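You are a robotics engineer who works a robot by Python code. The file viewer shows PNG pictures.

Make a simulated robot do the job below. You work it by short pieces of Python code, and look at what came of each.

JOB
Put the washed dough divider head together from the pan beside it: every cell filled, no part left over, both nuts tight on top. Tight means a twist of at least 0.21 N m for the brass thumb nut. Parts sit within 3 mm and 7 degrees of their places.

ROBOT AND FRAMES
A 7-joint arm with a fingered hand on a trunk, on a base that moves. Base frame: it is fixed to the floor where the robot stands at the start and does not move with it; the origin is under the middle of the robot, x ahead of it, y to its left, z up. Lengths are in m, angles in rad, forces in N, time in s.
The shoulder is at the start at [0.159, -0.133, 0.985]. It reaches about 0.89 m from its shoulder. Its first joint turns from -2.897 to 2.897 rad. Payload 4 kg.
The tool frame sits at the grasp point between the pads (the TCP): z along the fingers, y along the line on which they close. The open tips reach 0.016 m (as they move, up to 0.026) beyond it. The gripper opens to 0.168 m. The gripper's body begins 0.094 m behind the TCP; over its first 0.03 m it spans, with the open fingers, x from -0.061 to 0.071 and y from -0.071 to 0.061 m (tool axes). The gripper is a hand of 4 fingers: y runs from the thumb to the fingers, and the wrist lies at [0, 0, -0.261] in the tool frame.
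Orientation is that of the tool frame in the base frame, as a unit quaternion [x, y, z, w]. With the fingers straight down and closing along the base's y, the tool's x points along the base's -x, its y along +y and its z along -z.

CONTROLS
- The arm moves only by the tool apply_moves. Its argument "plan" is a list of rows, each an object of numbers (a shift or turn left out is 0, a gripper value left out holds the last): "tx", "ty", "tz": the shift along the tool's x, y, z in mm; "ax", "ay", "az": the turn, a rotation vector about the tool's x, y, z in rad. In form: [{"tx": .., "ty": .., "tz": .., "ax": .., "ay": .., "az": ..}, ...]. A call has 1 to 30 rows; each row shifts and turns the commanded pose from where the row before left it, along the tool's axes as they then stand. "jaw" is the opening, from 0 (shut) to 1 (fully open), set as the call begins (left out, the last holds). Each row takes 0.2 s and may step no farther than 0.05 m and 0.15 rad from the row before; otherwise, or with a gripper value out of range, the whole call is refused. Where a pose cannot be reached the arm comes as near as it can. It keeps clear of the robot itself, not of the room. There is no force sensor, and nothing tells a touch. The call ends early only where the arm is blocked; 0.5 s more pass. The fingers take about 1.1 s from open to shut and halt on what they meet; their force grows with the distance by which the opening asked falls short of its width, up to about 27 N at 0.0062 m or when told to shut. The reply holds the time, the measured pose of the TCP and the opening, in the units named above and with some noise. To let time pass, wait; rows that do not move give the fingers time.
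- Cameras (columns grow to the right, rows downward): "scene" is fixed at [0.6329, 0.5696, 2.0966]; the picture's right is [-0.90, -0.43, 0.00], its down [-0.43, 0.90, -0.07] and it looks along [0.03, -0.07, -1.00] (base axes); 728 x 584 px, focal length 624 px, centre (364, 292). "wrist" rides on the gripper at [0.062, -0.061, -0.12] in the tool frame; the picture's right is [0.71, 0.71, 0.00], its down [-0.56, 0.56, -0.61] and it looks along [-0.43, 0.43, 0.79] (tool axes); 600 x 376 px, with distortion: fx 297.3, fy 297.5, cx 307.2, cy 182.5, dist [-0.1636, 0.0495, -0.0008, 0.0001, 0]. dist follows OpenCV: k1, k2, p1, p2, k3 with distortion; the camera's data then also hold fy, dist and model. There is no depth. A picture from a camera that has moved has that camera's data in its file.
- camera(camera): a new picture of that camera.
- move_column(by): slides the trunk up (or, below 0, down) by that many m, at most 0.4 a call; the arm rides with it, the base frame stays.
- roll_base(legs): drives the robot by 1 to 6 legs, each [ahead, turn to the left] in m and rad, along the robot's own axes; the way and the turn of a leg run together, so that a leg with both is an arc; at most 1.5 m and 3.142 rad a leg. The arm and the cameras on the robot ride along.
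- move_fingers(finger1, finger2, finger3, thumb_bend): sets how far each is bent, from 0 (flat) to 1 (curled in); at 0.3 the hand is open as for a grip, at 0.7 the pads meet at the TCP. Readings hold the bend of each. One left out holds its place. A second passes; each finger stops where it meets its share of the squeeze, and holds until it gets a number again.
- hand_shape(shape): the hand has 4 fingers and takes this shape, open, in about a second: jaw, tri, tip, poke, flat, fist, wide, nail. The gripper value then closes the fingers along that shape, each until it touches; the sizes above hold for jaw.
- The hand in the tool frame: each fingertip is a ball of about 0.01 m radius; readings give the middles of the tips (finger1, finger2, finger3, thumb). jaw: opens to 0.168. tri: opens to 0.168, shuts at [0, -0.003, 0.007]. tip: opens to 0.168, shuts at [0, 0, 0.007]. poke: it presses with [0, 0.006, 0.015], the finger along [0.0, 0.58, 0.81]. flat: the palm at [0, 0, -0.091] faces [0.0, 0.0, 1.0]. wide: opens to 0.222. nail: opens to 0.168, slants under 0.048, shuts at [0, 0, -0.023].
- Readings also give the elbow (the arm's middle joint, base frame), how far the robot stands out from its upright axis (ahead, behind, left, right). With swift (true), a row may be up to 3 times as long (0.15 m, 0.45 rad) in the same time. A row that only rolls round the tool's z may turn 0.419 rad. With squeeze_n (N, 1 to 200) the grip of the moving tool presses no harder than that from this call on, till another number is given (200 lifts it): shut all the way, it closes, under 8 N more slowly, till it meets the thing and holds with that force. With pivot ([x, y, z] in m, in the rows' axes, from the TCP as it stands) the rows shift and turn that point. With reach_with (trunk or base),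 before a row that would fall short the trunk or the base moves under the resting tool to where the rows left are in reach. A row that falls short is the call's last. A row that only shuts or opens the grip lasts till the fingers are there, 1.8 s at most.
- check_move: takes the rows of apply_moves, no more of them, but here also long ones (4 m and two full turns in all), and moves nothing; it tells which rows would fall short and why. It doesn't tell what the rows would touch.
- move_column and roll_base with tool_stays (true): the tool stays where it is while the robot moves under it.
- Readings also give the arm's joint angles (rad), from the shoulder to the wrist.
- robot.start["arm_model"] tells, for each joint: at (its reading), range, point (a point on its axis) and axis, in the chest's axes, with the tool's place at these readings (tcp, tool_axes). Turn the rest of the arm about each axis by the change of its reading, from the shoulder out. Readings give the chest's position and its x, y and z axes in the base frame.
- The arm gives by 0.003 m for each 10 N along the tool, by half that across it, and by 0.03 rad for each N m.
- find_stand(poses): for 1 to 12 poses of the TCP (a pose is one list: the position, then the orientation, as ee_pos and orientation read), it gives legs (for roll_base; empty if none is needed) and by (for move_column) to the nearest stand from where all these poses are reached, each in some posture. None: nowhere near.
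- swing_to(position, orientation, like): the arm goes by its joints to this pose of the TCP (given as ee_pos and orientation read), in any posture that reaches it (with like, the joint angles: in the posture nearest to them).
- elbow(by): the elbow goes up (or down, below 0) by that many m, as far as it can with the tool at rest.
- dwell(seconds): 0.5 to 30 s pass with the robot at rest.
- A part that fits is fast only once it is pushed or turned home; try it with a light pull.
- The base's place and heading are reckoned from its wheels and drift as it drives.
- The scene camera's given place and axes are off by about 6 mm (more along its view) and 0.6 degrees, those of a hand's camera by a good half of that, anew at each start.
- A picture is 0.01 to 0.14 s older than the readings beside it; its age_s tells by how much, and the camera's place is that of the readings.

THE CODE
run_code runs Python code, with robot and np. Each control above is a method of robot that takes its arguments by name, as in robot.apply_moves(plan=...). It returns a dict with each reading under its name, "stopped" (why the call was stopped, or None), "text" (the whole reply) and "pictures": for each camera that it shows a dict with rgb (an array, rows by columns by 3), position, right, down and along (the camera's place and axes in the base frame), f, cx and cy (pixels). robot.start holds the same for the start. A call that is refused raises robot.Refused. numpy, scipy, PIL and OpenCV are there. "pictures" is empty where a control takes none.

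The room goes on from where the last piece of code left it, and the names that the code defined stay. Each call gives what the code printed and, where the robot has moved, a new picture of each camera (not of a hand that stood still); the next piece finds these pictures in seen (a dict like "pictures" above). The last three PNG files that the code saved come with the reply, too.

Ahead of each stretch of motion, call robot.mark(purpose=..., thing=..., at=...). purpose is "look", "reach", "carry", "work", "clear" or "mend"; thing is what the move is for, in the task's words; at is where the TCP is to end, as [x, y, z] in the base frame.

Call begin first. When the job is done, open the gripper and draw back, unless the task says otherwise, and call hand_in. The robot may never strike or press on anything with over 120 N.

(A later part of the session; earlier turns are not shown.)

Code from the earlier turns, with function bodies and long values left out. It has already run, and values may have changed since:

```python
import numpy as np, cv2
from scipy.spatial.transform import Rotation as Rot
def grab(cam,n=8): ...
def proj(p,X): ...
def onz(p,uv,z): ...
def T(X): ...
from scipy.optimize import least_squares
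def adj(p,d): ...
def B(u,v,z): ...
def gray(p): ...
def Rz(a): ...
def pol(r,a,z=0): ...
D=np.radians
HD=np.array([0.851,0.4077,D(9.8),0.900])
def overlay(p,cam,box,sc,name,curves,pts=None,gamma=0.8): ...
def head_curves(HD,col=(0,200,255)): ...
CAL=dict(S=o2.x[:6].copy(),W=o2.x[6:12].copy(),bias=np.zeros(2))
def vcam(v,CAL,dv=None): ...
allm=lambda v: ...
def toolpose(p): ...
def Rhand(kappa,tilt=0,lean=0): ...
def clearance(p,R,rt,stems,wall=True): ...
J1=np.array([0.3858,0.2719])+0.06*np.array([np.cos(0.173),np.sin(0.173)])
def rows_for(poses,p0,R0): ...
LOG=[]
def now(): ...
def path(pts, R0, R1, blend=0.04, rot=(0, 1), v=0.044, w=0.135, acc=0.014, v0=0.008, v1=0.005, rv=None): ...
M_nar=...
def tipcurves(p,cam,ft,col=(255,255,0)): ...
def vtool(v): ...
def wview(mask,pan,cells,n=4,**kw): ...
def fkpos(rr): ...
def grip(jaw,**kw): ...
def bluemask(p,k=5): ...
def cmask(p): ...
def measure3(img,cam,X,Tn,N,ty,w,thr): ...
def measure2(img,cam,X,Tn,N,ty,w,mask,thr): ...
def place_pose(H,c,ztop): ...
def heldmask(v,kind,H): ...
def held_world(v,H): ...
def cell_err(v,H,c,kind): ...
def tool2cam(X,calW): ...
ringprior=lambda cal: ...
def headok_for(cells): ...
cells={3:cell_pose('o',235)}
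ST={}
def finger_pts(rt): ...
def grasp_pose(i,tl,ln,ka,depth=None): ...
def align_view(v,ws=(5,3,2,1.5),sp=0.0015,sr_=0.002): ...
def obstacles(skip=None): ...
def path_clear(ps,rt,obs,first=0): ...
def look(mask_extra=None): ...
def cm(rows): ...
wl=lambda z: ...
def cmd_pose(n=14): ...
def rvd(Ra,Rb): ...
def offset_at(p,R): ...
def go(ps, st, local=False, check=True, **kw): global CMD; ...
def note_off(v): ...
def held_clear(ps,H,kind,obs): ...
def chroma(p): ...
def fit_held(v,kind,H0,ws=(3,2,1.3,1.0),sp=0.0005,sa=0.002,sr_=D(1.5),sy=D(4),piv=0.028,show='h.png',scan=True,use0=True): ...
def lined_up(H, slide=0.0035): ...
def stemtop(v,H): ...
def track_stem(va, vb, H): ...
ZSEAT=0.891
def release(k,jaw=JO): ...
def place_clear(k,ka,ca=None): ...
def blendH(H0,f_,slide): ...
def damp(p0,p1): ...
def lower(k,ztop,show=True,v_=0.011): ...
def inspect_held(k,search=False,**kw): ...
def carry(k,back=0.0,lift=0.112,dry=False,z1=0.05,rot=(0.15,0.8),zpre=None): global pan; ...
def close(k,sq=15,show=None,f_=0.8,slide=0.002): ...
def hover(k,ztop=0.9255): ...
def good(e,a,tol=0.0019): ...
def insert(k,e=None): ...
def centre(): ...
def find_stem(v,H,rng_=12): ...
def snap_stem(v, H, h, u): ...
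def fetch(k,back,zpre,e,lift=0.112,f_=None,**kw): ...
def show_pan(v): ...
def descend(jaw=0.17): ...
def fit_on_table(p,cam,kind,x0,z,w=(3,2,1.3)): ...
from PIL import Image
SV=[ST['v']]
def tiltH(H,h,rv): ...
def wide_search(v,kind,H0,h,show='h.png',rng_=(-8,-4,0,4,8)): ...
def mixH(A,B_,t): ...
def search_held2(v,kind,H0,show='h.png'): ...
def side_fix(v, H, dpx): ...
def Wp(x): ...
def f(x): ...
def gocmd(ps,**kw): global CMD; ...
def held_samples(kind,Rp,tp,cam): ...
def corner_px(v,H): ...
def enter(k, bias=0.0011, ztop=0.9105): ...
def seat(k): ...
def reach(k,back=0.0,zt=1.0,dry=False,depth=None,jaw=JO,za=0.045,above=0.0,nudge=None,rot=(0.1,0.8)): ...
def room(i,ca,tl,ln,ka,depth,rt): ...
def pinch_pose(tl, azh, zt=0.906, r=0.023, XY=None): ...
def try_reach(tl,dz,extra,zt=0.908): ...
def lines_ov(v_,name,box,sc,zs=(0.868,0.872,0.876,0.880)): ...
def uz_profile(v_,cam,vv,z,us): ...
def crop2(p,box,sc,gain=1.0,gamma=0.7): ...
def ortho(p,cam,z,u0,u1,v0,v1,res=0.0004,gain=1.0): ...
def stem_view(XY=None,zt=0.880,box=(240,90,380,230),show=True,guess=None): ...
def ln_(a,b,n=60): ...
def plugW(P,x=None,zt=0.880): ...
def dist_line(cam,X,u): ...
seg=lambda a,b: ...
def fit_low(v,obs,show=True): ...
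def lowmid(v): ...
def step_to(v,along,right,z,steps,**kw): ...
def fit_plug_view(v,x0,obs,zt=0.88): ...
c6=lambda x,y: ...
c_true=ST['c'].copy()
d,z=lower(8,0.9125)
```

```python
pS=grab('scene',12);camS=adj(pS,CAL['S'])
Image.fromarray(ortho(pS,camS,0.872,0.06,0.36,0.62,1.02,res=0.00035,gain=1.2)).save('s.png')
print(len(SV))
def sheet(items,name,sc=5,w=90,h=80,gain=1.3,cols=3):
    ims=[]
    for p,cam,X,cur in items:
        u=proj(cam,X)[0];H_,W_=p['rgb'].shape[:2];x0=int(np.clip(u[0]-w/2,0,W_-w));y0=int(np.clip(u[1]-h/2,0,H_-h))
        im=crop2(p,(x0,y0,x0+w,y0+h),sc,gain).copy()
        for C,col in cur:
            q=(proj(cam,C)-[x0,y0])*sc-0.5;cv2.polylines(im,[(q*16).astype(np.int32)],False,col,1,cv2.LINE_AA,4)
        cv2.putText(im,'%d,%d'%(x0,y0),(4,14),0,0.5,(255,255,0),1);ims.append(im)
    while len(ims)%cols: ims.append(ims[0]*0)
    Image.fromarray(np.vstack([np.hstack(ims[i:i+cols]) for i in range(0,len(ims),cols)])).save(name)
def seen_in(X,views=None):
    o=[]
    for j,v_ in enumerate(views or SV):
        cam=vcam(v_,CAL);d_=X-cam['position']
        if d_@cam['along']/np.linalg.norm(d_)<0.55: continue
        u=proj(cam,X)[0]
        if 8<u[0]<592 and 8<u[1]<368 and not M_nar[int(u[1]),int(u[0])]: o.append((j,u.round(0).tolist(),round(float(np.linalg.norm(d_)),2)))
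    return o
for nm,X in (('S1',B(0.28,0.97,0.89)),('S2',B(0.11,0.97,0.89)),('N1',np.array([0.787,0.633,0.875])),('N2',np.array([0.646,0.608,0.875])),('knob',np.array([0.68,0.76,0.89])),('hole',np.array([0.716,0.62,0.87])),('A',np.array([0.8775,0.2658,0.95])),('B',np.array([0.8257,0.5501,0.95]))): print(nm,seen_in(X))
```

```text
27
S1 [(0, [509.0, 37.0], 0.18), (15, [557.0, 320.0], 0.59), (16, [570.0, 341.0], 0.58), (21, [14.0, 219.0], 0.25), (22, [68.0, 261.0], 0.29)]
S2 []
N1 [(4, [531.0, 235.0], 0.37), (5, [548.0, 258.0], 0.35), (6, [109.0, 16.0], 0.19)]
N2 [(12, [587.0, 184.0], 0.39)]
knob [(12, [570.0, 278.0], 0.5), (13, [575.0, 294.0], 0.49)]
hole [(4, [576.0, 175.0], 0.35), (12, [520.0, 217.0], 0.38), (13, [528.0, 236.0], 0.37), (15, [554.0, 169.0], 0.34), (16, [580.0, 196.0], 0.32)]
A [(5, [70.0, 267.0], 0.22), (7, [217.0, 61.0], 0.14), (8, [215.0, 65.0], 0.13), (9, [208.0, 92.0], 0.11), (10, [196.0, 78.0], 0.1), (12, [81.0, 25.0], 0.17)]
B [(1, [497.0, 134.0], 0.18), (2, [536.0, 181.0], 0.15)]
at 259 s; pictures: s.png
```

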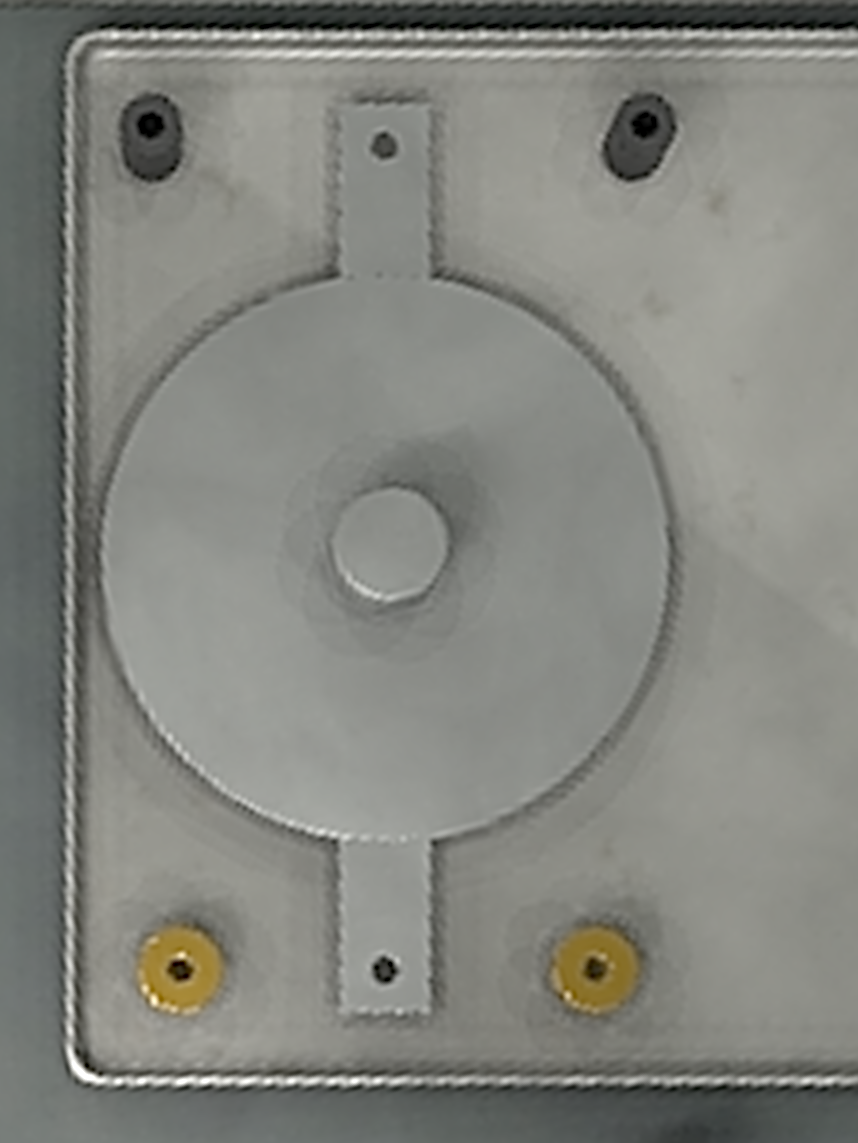

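```python
def ring(c,r,z=None,n=40):
    th=np.linspace(0,2*np.pi,n+1);return np.c_[c[0]+r*np.cos(th),c[1]+r*np.sin(th),np.full(n+1,c[2] if z is None else z)]
RED,YEL,CYA=(255,0,0),(255,200,0),(0,220,255)
def cylc(c,zt,zb,R,r=None): return [(ring(c,R,zt),RED),(ring(c,R,zb),YEL)]+([(ring(c,r,zt),RED)] if r else [])
def onS(u,v_,z):
    # ortho point (plane 0.872) moved to height z along the scene ray
    X=B(u,v_,0.872);c=camS['position'];return c+(X-c)*(z-c[2])/(0.872-c[2])
o2=lambda x,y,z:onS(0.06+x*0.00035,1.02-y*0.00035,z)
S1,S2,N1,N2=o2(645,124,0.898),o2(151,124,0.898),o2(596,969,0.877),o2(181,969,0.877);KN=o2(391,543,0.906);H1,H2=o2(385,970,0.871),o2(385,146,0.871)
print(S1,S2,N1,N2,KN,H1,H2,T(np.array([S1,S2,N1,N2,KN,H1,H2])).round(4))
it=lambda j,X,cur:(SV[j]['p'],vcam(SV[j],CAL),X,cur)
cs=cylc(S1,0.898,0.864,0.0108,0.0048)
sheet([it(j,S1-[0,0,0.016],cs) for j in (0,21,16)]+[(pS,camS,S1,cs),(pS,camS,S2,cylc(S2,0.898,0.864,0.0108,0.0048))],'a.png',sc=5,w=90,h=80)
cn=cylc(N1,0.877,0.864,0.015,0.004)
sheet([it(j,N1,cn) for j in (4,5,6,23)]+[it(12,N2,cylc(N2,0.877,0.864,0.015,0.004)),(pS,camS,N1,cn)],'b.png',sc=6,w=76,h=64)
SA=np.array([0.8775,0.2658,0.956]);SB=np.array([0.8257,0.5501,0.956])
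sheet([it(j,SA-[0,0,0.02],cylc(SA,0.956,0.90,0.004)) for j in (5,10,12,13)]+[it(j,SB-[0,0,0.02],cylc(SB,0.956,0.90,0.004)) for j in (1,2)],'c.png',sc=4,w=120,h=110)
```

```text
[0.7488 0.922  0.898 ] [0.5823 0.8919 0.898 ] [0.7862 0.6353 0.877 ] [0.6438 0.6096 0.877 ] [0.6884 0.764  0.906 ] [0.7142 0.6222 0.871 ] [0.6629 0.9062 0.871 ] [[0.2822 0.9694 0.898 ]
 [0.113  0.9694 0.898 ]
 [0.268  0.6807 0.877 ]
 [0.1233 0.6807 0.877 ]
 [0.1946 0.8247 0.906 ]
 [0.1948 0.6805 0.871 ]
 [0.1948 0.9692 0.871 ]]
at 259 s; pictures: a.png, b.png, c.png
```

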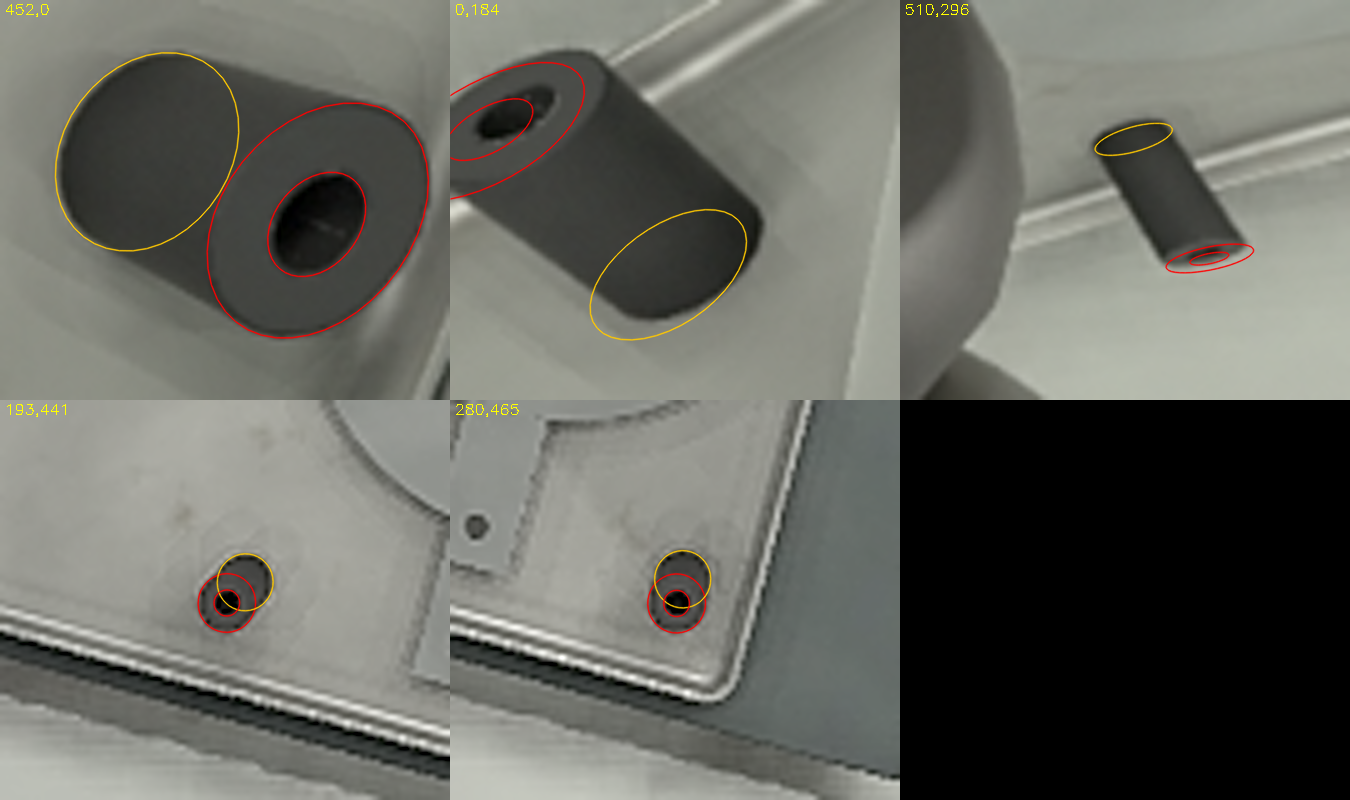

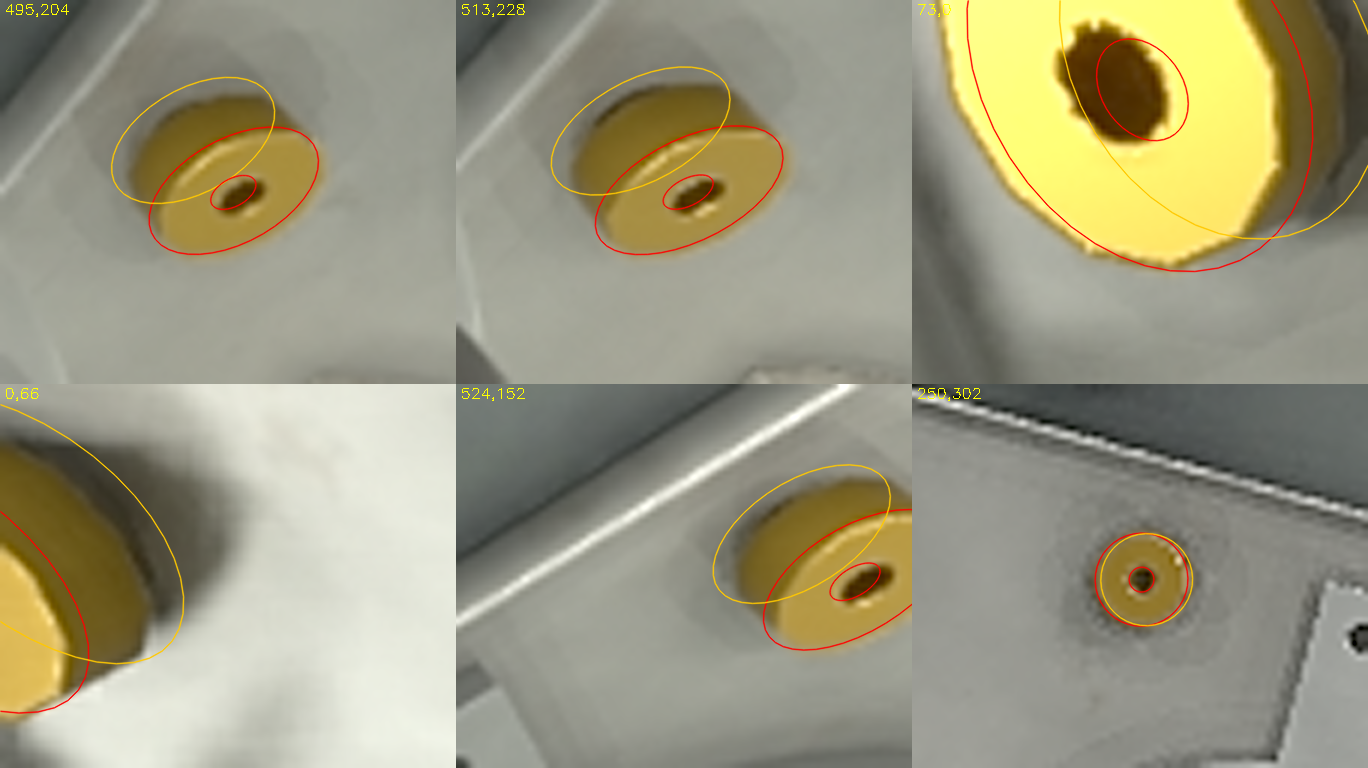

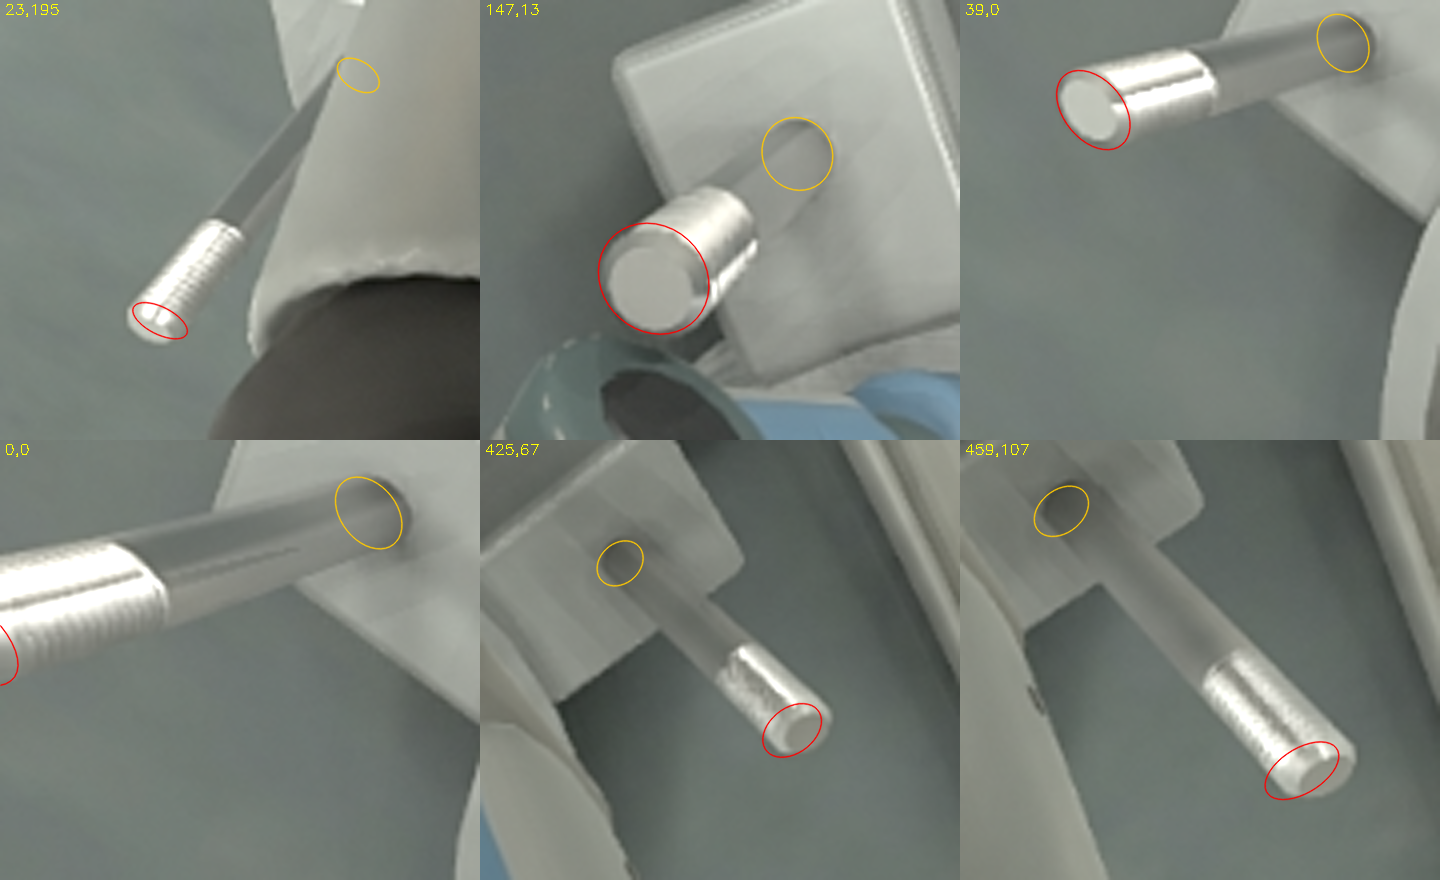

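```python
def triang(obs,X0):
    o_=least_squares(lambda X:np.concatenate([proj(cam,X)[0]-u for cam,u in obs]),X0,x_scale=1e-3);print(o_.x.round(4),o_.fun.round(1));return o_.x
cv_=lambda j:vcam(SV[j],CAL)
XA=triang([(cv_(10),np.array([189.5,83.75])),(cv_(12),np.array([71.5,28.0])),(cv_(5),np.array([61.25,277.5]))],SA)
XB=triang([(cv_(1),np.array([505.75,140.25])),(cv_(2),np.array([548.5,191]))],SB)
for j,u in ((1,(505.75,140.25)),(2,(548.5,191))): print('B at A height',np.ravel(onz(cv_(j),u,XA[2])).round(4))
print('head frame',((XA[:2]-HD[:2])@Rz(HD[2])[:2,:2]).round(4),((XB[:2]-HD[:2])@Rz(HD[2])[:2,:2]).round(4))
def studc(X): return [(ring(X,0.0028,X[2]),RED),(ring(X,0.004,X[2]-0.0012),CYA),(ring(X,0.004,0.939),CYA),(ring(X,0.004,0.8995),YEL)]
XBs=np.r_[2*HD[:2]-XA[:2],XA[2]];print(XBs)
sheet([it(j,XA-[0,0,0.02],studc(XA)) for j in (5,7,9,10,12)]+[it(j,XBs-[0,0,0.02],studc(XBs)) for j in (1,2)]+[(pS,camS,XA,studc(XA)),(pS,camS,XBs,studc(XBs))],'c.png',sc=4,w=110,h=100)
```

```text
[0.8773 0.2658 0.9573] [ 0.2  0.3 -0.8  0.   0.4 -0.6]
[0.8254 0.5509 0.9576] [ 0.1 -0.1 -0.1  0.1]
B at A height [0.8258 0.5509 0.9573]
B at A height [0.8259 0.5511 0.9573]
head frame [ 0.0006 -0.1452] [-0.0003  0.1445]
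[0.8251 0.5515 0.9573]
at 259 s; pictures: c.png
```

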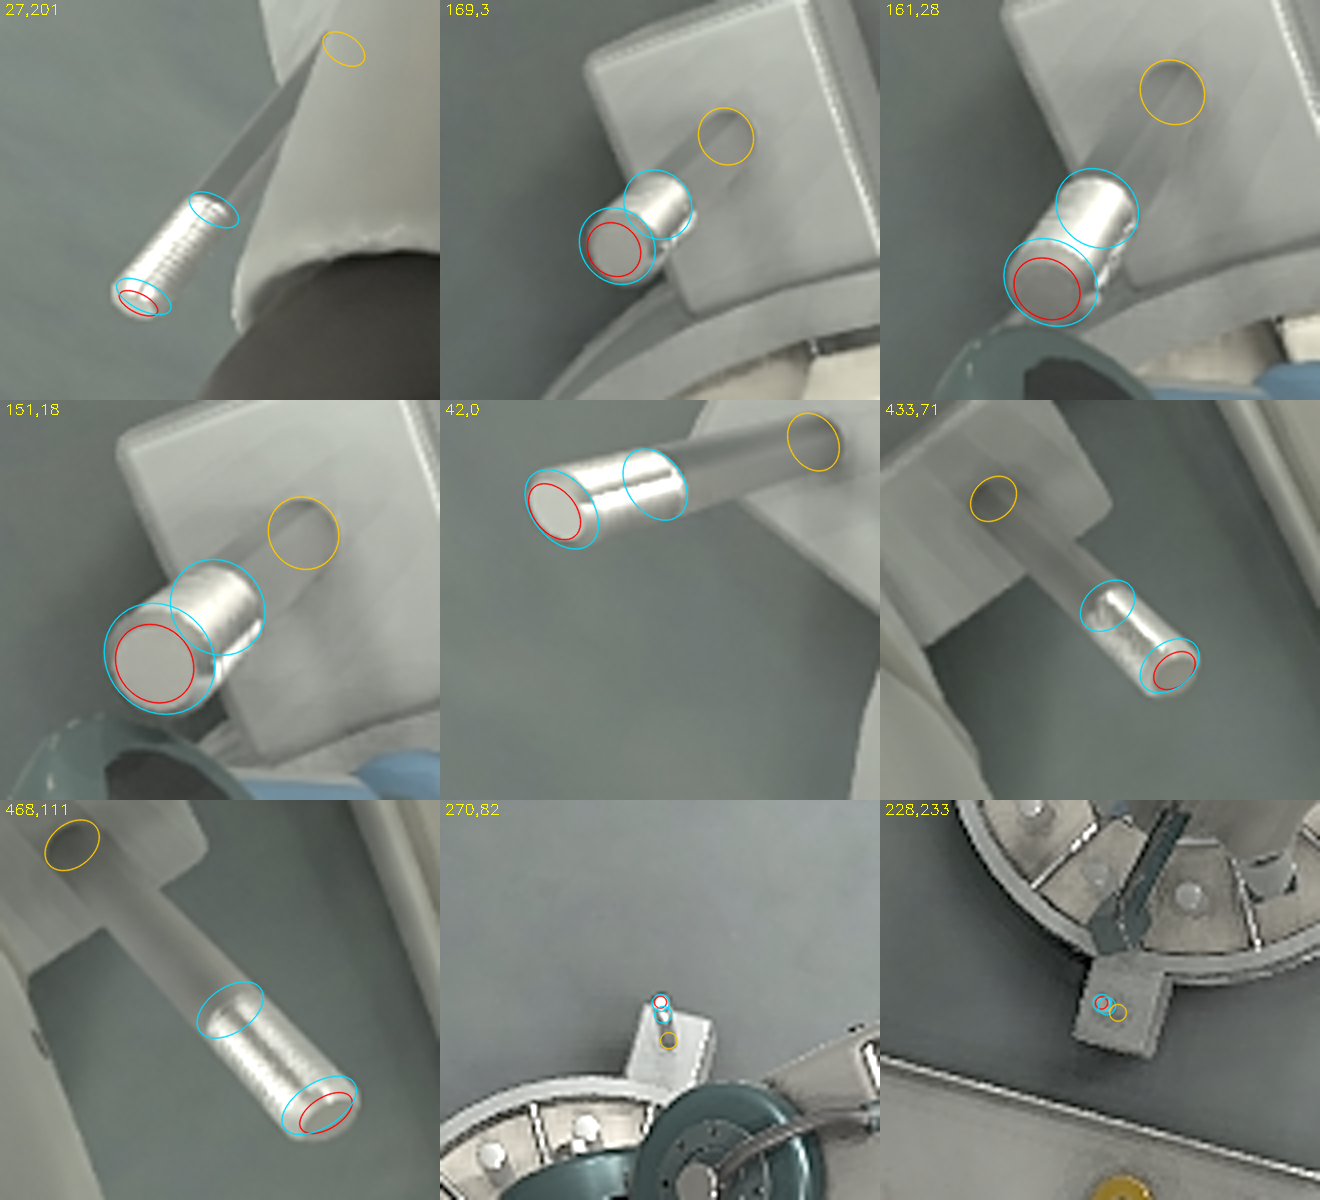

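```python
XA=np.array([0.8773,0.2658,0.9573]);XB=np.array([0.8253,0.5512,0.9574]);studs=[(*XA,0.004),(*XB,0.004)]
ZL=0.8995;HS=0.0345;RS=0.0109;S1[2]=S2[2]=0.864+HS
GC0=np.array([0.0003,-0.0003,0.0064])
def round_grasp(X,depth,ka,tl=0,ln=0):
    R=Rhand(ka,tl,ln);return X-[0,0,depth]-R@GC0,R
def plain_view(n=5,dv=None):
    v=wview(None,[],cells,n=n);v['mask']=cmask(v['p'])|M_nar
    if dv is not None: v['dv']=np.array(dv,float)
    return v
g,R=round_grasp(S1,0.014,270,8,260);st=vtool(ST['v']);b=np.r_[(J1-g[:2])/np.linalg.norm(J1-g[:2]),0]
pre=g+[0,0,0.034]+b*0.002
ps=path([st[0],np.r_[st[0][:2],1.005],np.r_[g[:2],1.0]+b*0.03,pre],st[1],R,blend=[0.04,0.05],rot=(0.1,0.85),v0=0.004,v1=0.004,acc=0.012,w=0.145)
print(len(ps),path_clear(ps,0.0215,obstacles(12),1),clearance(g,R,0.0265,[]))
print(robot.check_move(plan=rows_for(ps+[(g+[0,0,0.015],R),(g,R)],*st))['text'][:300])
```

```text
28 [0.0238 0.0223 0.9053] (9, np.float64(0.0206335052667454), np.float64(0.8707428841119097))
would fall short: row 14, 15, 16, 17, 18, 19, 20, 21, 22, 23, 24, 25 (row 14: joint 7 at its end (1 is at the shoulder); short by 0.003 m and 0.017 rad; another posture of the arm reaches the last pose; with reach_with the robot looks for a place from which the rows are in reach)
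fingertips at the l
at 259 s; pictures: scene, wrist
```

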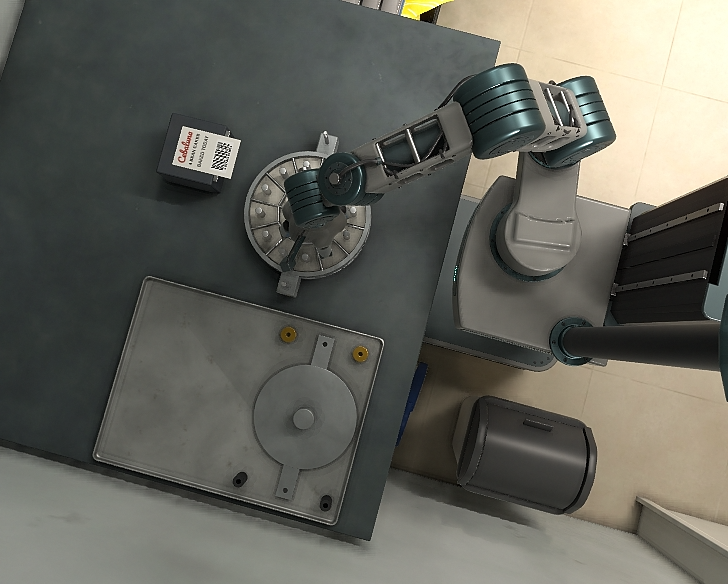

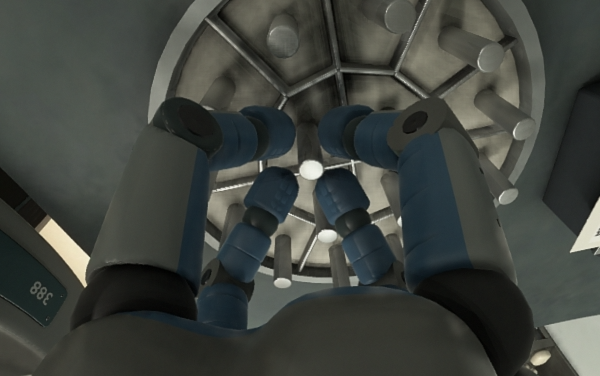

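```python
g,R=round_grasp(S1,0.014,200,9,260);pre=g+[0,0,0.034]+b*0.002
ps=path([st[0],np.r_[st[0][:2],1.005],np.r_[g[:2],1.0]+b*0.03,pre],st[1],R,blend=[0.04,0.05],rot=(0.1,0.85),v0=0.004,v1=0.004,acc=0.012,w=0.145)
print(len(ps),path_clear(ps,0.0215,obstacles(12),1),clearance(g,R,0.0265,[]))
t=robot.check_move(plan=rows_for(ps+[(g+[0,0,0.015],R),(g,R)],*st))['text'];print(t[:300])
if t.startswith('every'):
    robot.mark(purpose='reach',thing='spacer',at=g.round(4).tolist())
    go(ps,st);v=plain_view();ST['v']=v;SV.append(v)
    overlay(v['p'],vcam(v,CAL),(200,20,420,220),4,'h.png',cylc(S1,S1[2],0.864,RS,0.0047),gamma=0.6)
    pS=grab('scene',8);camS=adj(pS,CAL['S'])
    cur=sum([[(ring(c_,0.0063,ZSEAT+0.04),RED)] for c_ in cells.values()],[])
    overlay(pS,camS,(235,125,385,305),6,'s.png',cur,gamma=0.8)
```

```text
21 [0.0226 0.0249 0.9045] (9, np.float64(0.023267767626124425), np.float64(0.8697363133744973))
every row is in reach
fingertips at the last pose, as now bent (base frame): [[0.728, 0.934, 0.881], [0.757, 0.943, 0.883], [0.766, 0.916, 0.88], [0.739, 0.905, 0.878]]
rows 21 t 264.0 stopped None ee-cmd [-0.1  2.4 -1.3] w 0.0245 q [-0.318, -0.791, 1.157, 0.518, -0.061, 1.312, 0.211] chest z 1.1031
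at 264 s; pictures: scene, wrist, h.png, s.png
```

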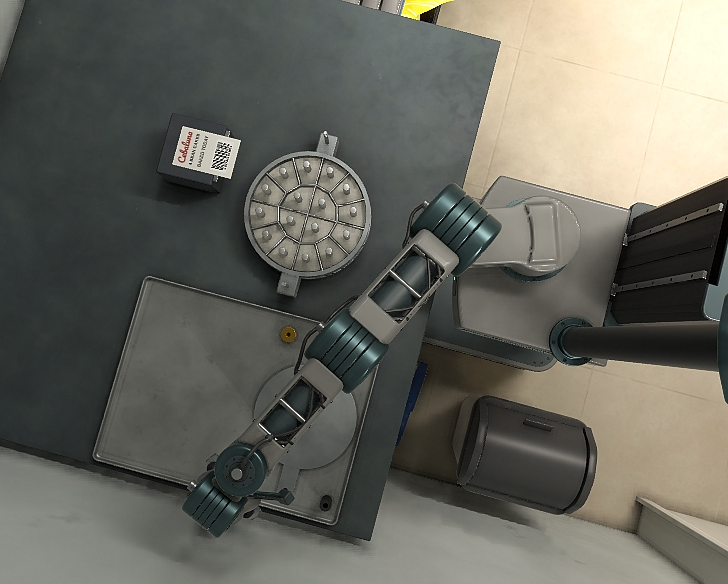

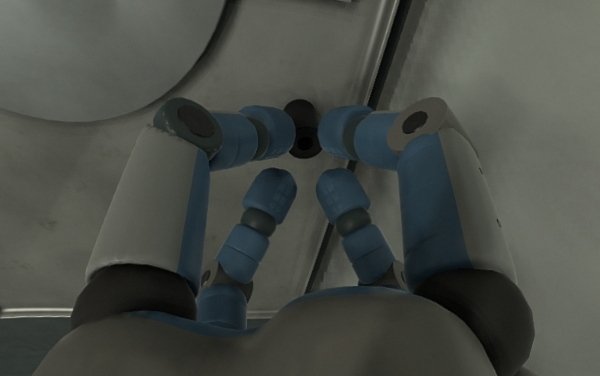

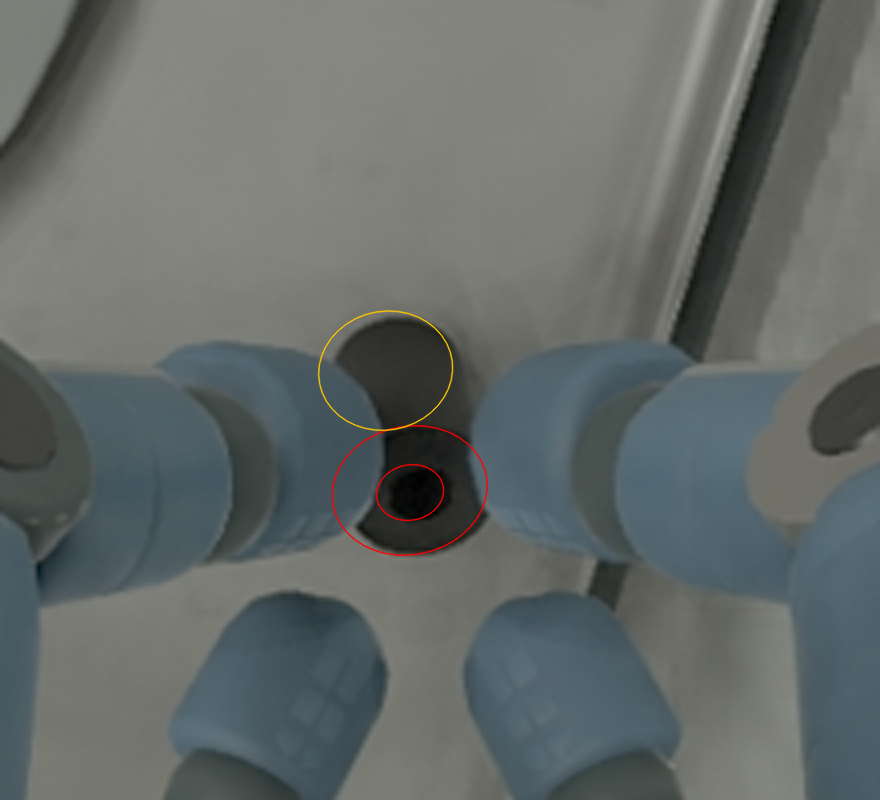

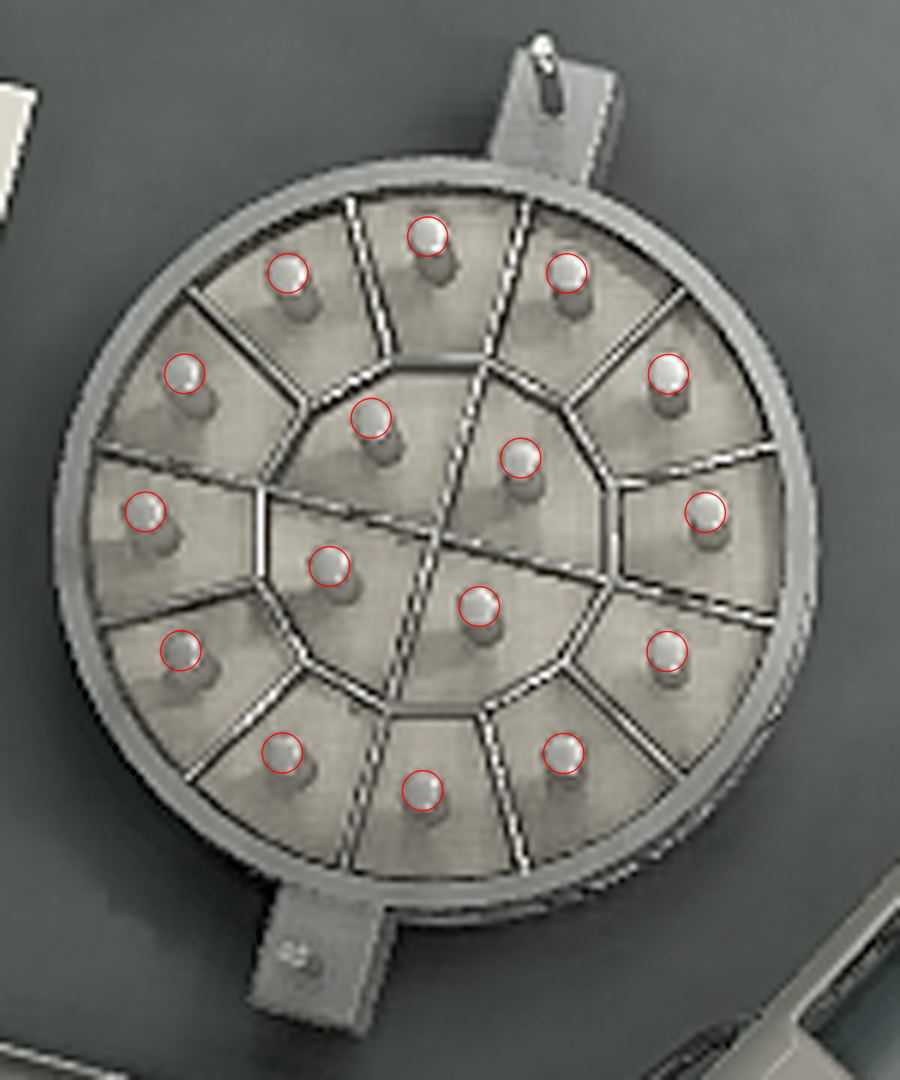

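```python
def frame(ax):
    ax=ax/np.linalg.norm(ax);a=np.cross(ax,[1,1,0]);a/=np.linalg.norm(a);return np.c_[a,np.cross(ax,a),ax]
def tcam(v):
    # the wrist camera in the tool frame
    cam=dict(vcam(v,CAL,np.zeros(6)));pt,Rt=toolpose(v['p'])
    cam['position']=Rt.T@(cam['position']-pt)
    for k in ('right','down','along'): cam[k]=Rt.T@np.asarray(cam[k])
    return cam
def cyl_curves(top,ax,R,h,rh=None):
    F=frame(ax);c=lambda r,z:ring([0,0,z],r)@F.T+top
    return [(c(R,0),RED),(c(R,-h),YEL)]+([(c(rh,0),RED)] if rh else [])
def hidden(o_,X,rt,pad=0.0012):
    P,rad,_=finger_pts(rt);d=X-o_;L=np.linalg.norm(d,axis=1);d=d/L[:,None];t=d@(P-o_).T
    dist=np.sqrt(np.maximum(((P-o_)**2).sum(1)[None]-t*t,0));return ((dist<rad+pad)&(t<L[:,None]+0.002)).any(1)
def fit_cyl(v,top0,ax0,R,h,rh,rt,img=None,sp=(0.002,0.002,0.002),sa=D(3),ws=(4,2.5,1.5,1.0),thr=2.0,show='h.png',piv=0.012,ringc=None,pol_=(1,1,1,1),gamma=0.55):
    cam=tcam(v);img=gray(v['p']) if img is None else img;o_=cam['position'];F0=frame(ax0);c0=top0-F0[:,2]*piv
    def pose(x): ax=Rot.from_rotvec(F0@np.r_[x[3:5],0]).as_matrix()@F0[:,2];return c0+F0@x[:3]+ax*piv,ax
    x=np.zeros(5)
    for w in ws:
        top,ax=pose(x);F=frame(ax);ol=(o_-top)@F;a0=np.arctan2(ol[1],ol[0]);L=[]
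        def arc(r,z,aa,g): L.append((pol(r,aa,z),pol(1+0*aa,aa+D(90)),pol(1+0*aa,aa),np.full(len(aa),g)))
        arc(R,0,a0+D(np.linspace(80,280,30)),0);arc(R,-h,a0+D(np.linspace(-78,78,24)),1)
        if rh: arc(rh,0,a0+D(np.linspace(0,345,24)),2)
        hs=np.arccos(R/np.hypot(ol[0],ol[1]))
        for sg in (1,-1):
            z=-np.linspace(0.1,0.9,10)*h;aa=a0+sg*hs+0*z;L.append((pol(R,aa,z),np.tile([0,0,1.],(10,1)),pol(1+0*aa,aa),np.full(10,3)))
        P,Tn,N,g=[np.concatenate(z) for z in zip(*L)];X=P@F.T+top;vis=~hidden(o_,X,rt)&(np.array(pol_)[g]!=0);P,Tn,N,g,X=[z[vis] for z in (P,Tn,N,g,X)]
        m,n,ok=measure3(img,cam,X,Tn@F.T,N@F.T,np.array(pol_)[g],w,thr);P,m,n,g=P[ok],m[ok],n[ok],g[ok]
        def f(x,raw=False):
            top,ax=pose(x);e=((proj(cam,P@frame(ax).T+top)-m)*n).sum(1)
            if raw: return e
            e=e/(0.3*max(1,w/1.3));r=np.r_[np.sign(e)*np.sqrt(np.log1p(e*e))*0.7,x[:3]/sp,x[3:]/sa]
            if ringc is not None: d=ringc-top;r=np.r_[r,((d-ax*(d@ax))/0.0007)[:2]]
            return r
        o2_=least_squares(f,x,x_scale=[1e-3]*3+[.02]*2);x=o2_.x
    e=f(x,True);sd=np.sqrt(np.diag(np.linalg.inv(o2_.jac.T@o2_.jac)));top,ax=pose(x)
    print('cyl n',[int((g==k).sum()) for k in range(4)],'res',[round(float(np.median(e[g==k])),2) if (g==k).any() else None for k in range(4)],'mad %.2f'%np.median(np.abs(e)),'dx',(x[:3]*1e3).round(2),np.degrees(x[3:]).round(2),'sd',(sd[:3]*1e3).round(2),np.degrees(sd[3:]).round(2))
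    if show:
        u=proj(cam,top-ax*h/2)[0];x0=int(np.clip(u[0]-65,0,470));y0=int(np.clip(u[1]-60,0,256))
        overlay(v['p'],cam,(x0,y0,x0+130,y0+120),7,show,cyl_curves(top,ax,R,h,rh),m,gamma=gamma)
    return top,ax
def in_tool(v,X): pt,Rt=vtool(v);return Rt.T@(X-pt),Rt.T@[0,0,1.]
def locate(v,X,R,h,rh,rt,**kw):
    # shift the view so that the upright part at X matches the picture
    top,ax=fit_cyl(v,*in_tool(v,X),R,h,rh,rt,sa=D(0.3),sp=np.array([0.003,0.003,0.001]),**kw);pt,Rt=vtool(v);d=X-(pt+Rt@top);v['dv'][:3]+=d;print('view shift',(d*1e3).round(1))
locate(v,S1,RS,HS,0.0047,0.0212);note_off(v)
st=vtool(v);print('off',((st[0]-pre)*1e3).round(1))
```

```text
cyl n [13, 22, 19, 6] res [0.06, 0.09, 0.2, 0.39] mad 0.12 dx [-2.27 -1.84 -2.52] [-0.17  0.25] sd [0.32 0.1  0.48] [0.21 0.24]
view shift [-1.5 -2.5  2.5]
act-cmd [ 0.3 -2.2  0.3] [-2.8  3.2 -4.7]
off [-0.1 -0.4  0.9]
at 264 s; pictures: h.png
```

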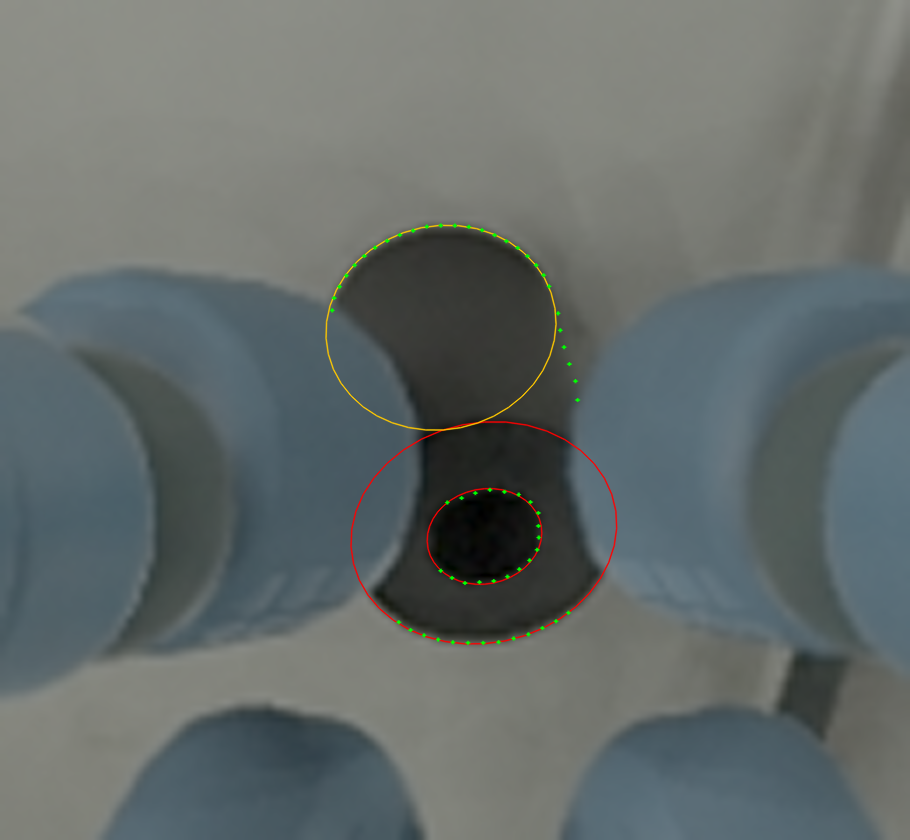

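```python
ps=path([st[0],np.r_[g[:2],pre[2]-0.012],g-[0,0,0.0]],st[1],R,blend=0.003,v=0.011,acc=0.004,v0=0.002,v1=0.003)
go(ps,st,local=True,jaw=0.203)
v=plain_view(dv=v['dv']);locate(v,S1,RS,HS,0.0047,0.0265,show='w.png');st=vtool(v);e=st[0]-g;print('off',(e*1e3).round(1));ST['v']=v
if np.linalg.norm(e[:2])<0.003:
    H0=in_tool(v,S1);grip(0.0,squeeze_n=15);tips=np.array(LOG[-1]['fingertips']);rt=np.hypot(tips[:,0],tips[:,1]).mean()
    v=plain_view(dv=v['dv']);ST['v']=v;rc=np.array([(tips[0,0]+tips[2,0])/2,(tips[1,1]+tips[3,1])/2,0.0064])
    Hc_=fit_cyl(v,H0[0],H0[1],RS,HS,0.0047,rt,ringc=rc);print(H0,Hc_)
```

```text
rows 5 t 265.6 stopped None ee-cmd [ 0.2 -0.9  0.1] w 0.0343 q [-0.291, -0.826, 1.22, 0.515, -0.047, 1.251, 0.197] chest z 1.1026 
cyl n [26, 16, 24, 17] res [-0.01, -0.01, 0.26, 0.11] mad 0.11 dx [-0.57 -0.47 -0.74] [-0.03 -0.14] sd [0.25 0.06 0.29] [0.19 0.23]
view shift [-0.4 -0.6  0.7]
off [-0.8 -2.   2. ]
t 266.9 w 0.0165 tips [[0.0165, 0.0004, 0.0069], [0.0002, 0.0169, 0.0065], [-0.0169, -0.0003, 0.0063], [0.0009, -0.0158, 0.005]] bend [0.66, 0.66, 0.67, 0.66] None
cyl n [18, 7, 24, 1] res [-0.07, 0.04, 0.21, 1.08] mad 0.10 dx [0.2  1.19 0.16] [-1.65  0.82] sd [0.35 0.15 0.39] [0.66 0.37]
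(array([ 0.0009,  0.0036, -0.0051]), array([ 0.0397,  0.1493, -0.988 ])) (array([ 0.0001,  0.0023, -0.0055]), array([ 0.0293,  0.1191, -0.9925]))
at 267 s; pictures: scene, wrist, w.png, h.png
```

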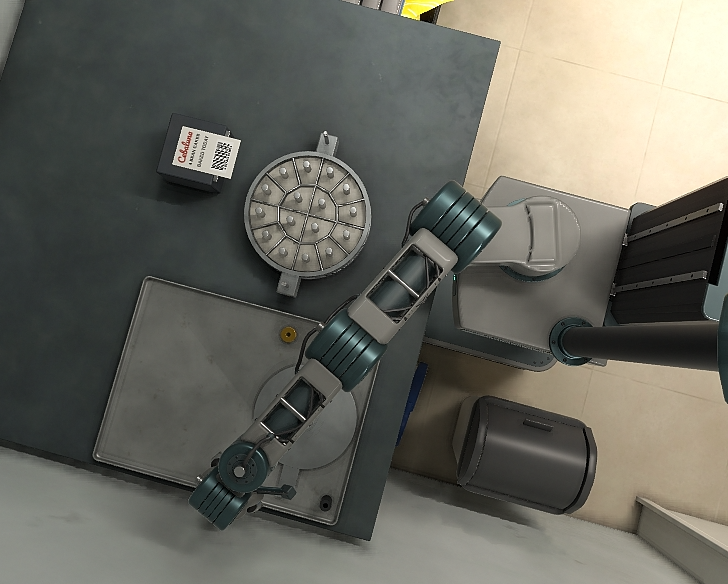

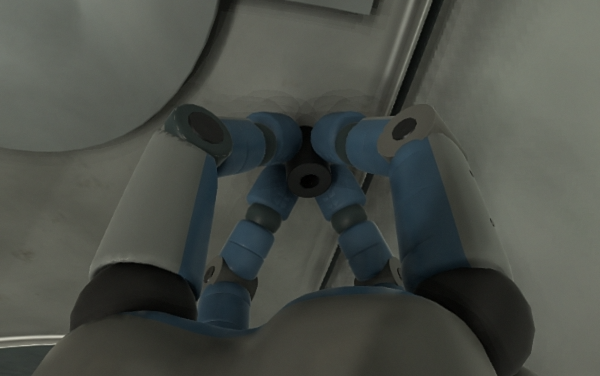

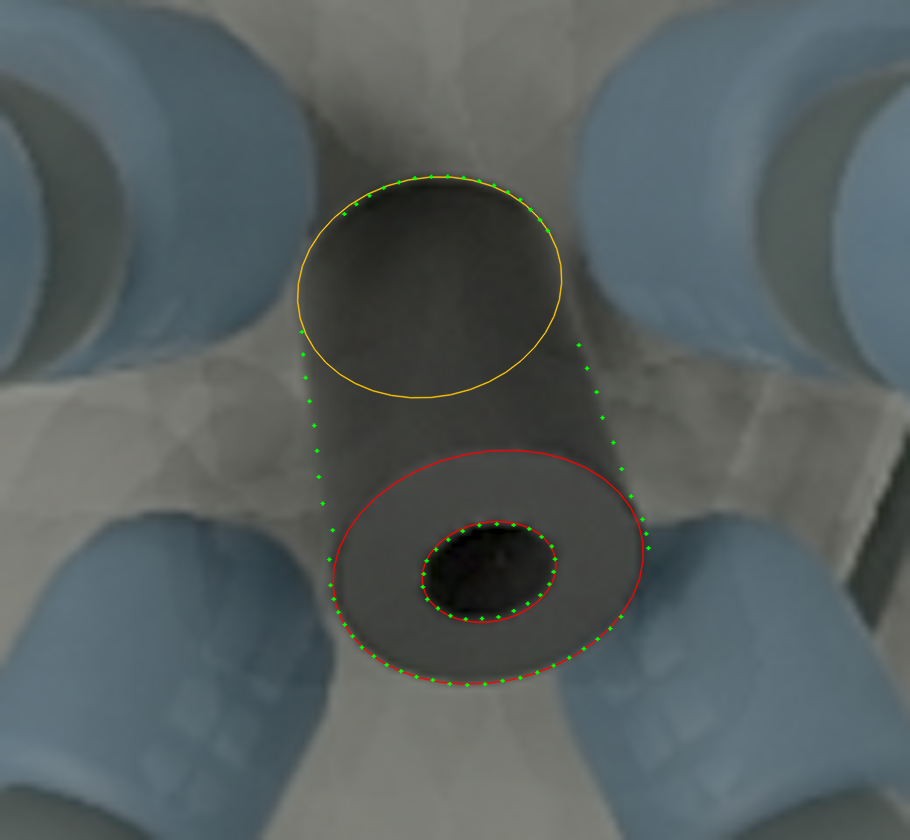

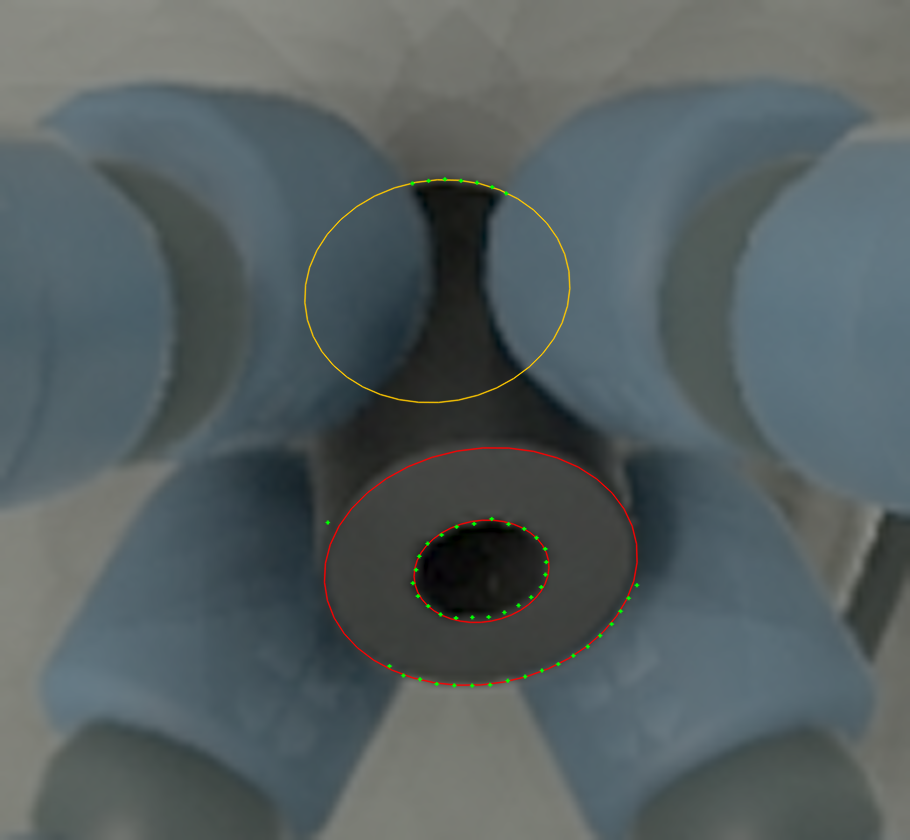

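```python
def upright(ax,R0):
    a=R0@ax;c=np.cross(a,[0,0,1.]);s_=np.linalg.norm(c);return Rot.from_rotvec(c/max(s_,1e-12)*np.arctan2(s_,a[2])).as_matrix()@R0
def cyl_pose(Hc,h,X,zb,R0):
    R=upright(Hc[1],R0);return np.r_[X[:2],zb]-R@(Hc[0]-Hc[1]*h),R
def cyl_err(v,Hc,h,X):
    pt,Rt=vtool(v);bot=pt+Rt@(Hc[0]-Hc[1]*h);ax=Rt@Hc[1];print('foot off mm',((bot-X)[:2]*1e3).round(2),'foot z %.4f'%bot[2],'lean deg',np.degrees(ax[:2]).round(2));return bot-X,ax
def ringc_():
    tips=np.array(LOG[-1]['fingertips']);return np.array([(tips[0,0]+tips[2,0])/2,(tips[1,1]+tips[3,1])/2,0.0064]),np.hypot(tips[:,0],tips[:,1]).mean()
def head_view(n=6):
    v=wview(None,[],cells,n=n);v['mask']=cmask(v['p'])|M_nar;align_view(v);return v
def show_head(v,extra=[],box=(60,0,540,300),sc=2,name='w.png'):
    overlay(v['p'],vcam(v,CAL),box,sc,name,head_curves(HD)+studc(XA)+studc(XB)+extra,allm(v) if v.get('ob') else None)
RH=0.0046;Hc=Hc_;st=vtool(v);p1,R1=cyl_pose(Hc,HS,XB,XB[2]+0.009,Rhand(255));b=np.r_[(J1-st[0][:2])/np.linalg.norm(J1-st[0][:2]),0]
ps=path([st[0],st[0]+[0,0,0.03],np.r_[st[0][:2],1.02]+b*0.05,np.r_[p1[:2],1.02],p1],st[1],R1,blend=[0.015,0.05,0.025],rot=(0.2,0.85),v0=0.004,v1=0.003,acc=0.011)
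print(len(ps),path_clear(ps,0.0165,obstacles()))
robot.mark(purpose='carry',thing='spacer',at=cyl_pose(Hc,HS,XB,ZL,Rhand(255))[0].round(4).tolist())
go(ps,st);v=head_view();ST['v']=v;note_off(v);rc,rt=ringc_()
Hc=fit_cyl(v,Hc[0],Hc[1],RS,HS,RH,rt,ringc=rc);print(Hc);cyl_err(v,Hc,HS,XB);show_head(v)
```

```text
15 [0.0215 0.0249 0.8828]
rows 15 t 270.4 stopped None ee-cmd [ 0.6 -0.3  1.2] w 0.017 q [1.138, -1.735, 0.904, 0.759, -0.925, 1.419, -0.401] chest z 1.1086 
view: n 29 mad 0.09 dv mm [-0.   0.3  0.1] mrad [-0. -0.  0.] sd [0.5  0.51 0.57]
act-cmd [ 1.8 -0.5 -1.9] [-5.2  1.1 -3.6]
cyl n [23, 7, 24, 3] res [-0.04, -0.01, 0.04, 0.69] mad 0.13 dx [0.54 0.08 1.27] [-0.09  0.92] sd [0.33 0.13 0.38] [0.65 0.35]
(array([ 0.0006,  0.0018, -0.0068]), array([ 0.0394,  0.1067, -0.9935]))
foot off mm [-0.3   0.18] foot z 0.9667 lean deg [-0.13 -0.64]
at 270 s; pictures: scene, wrist, h.png, w.png
```

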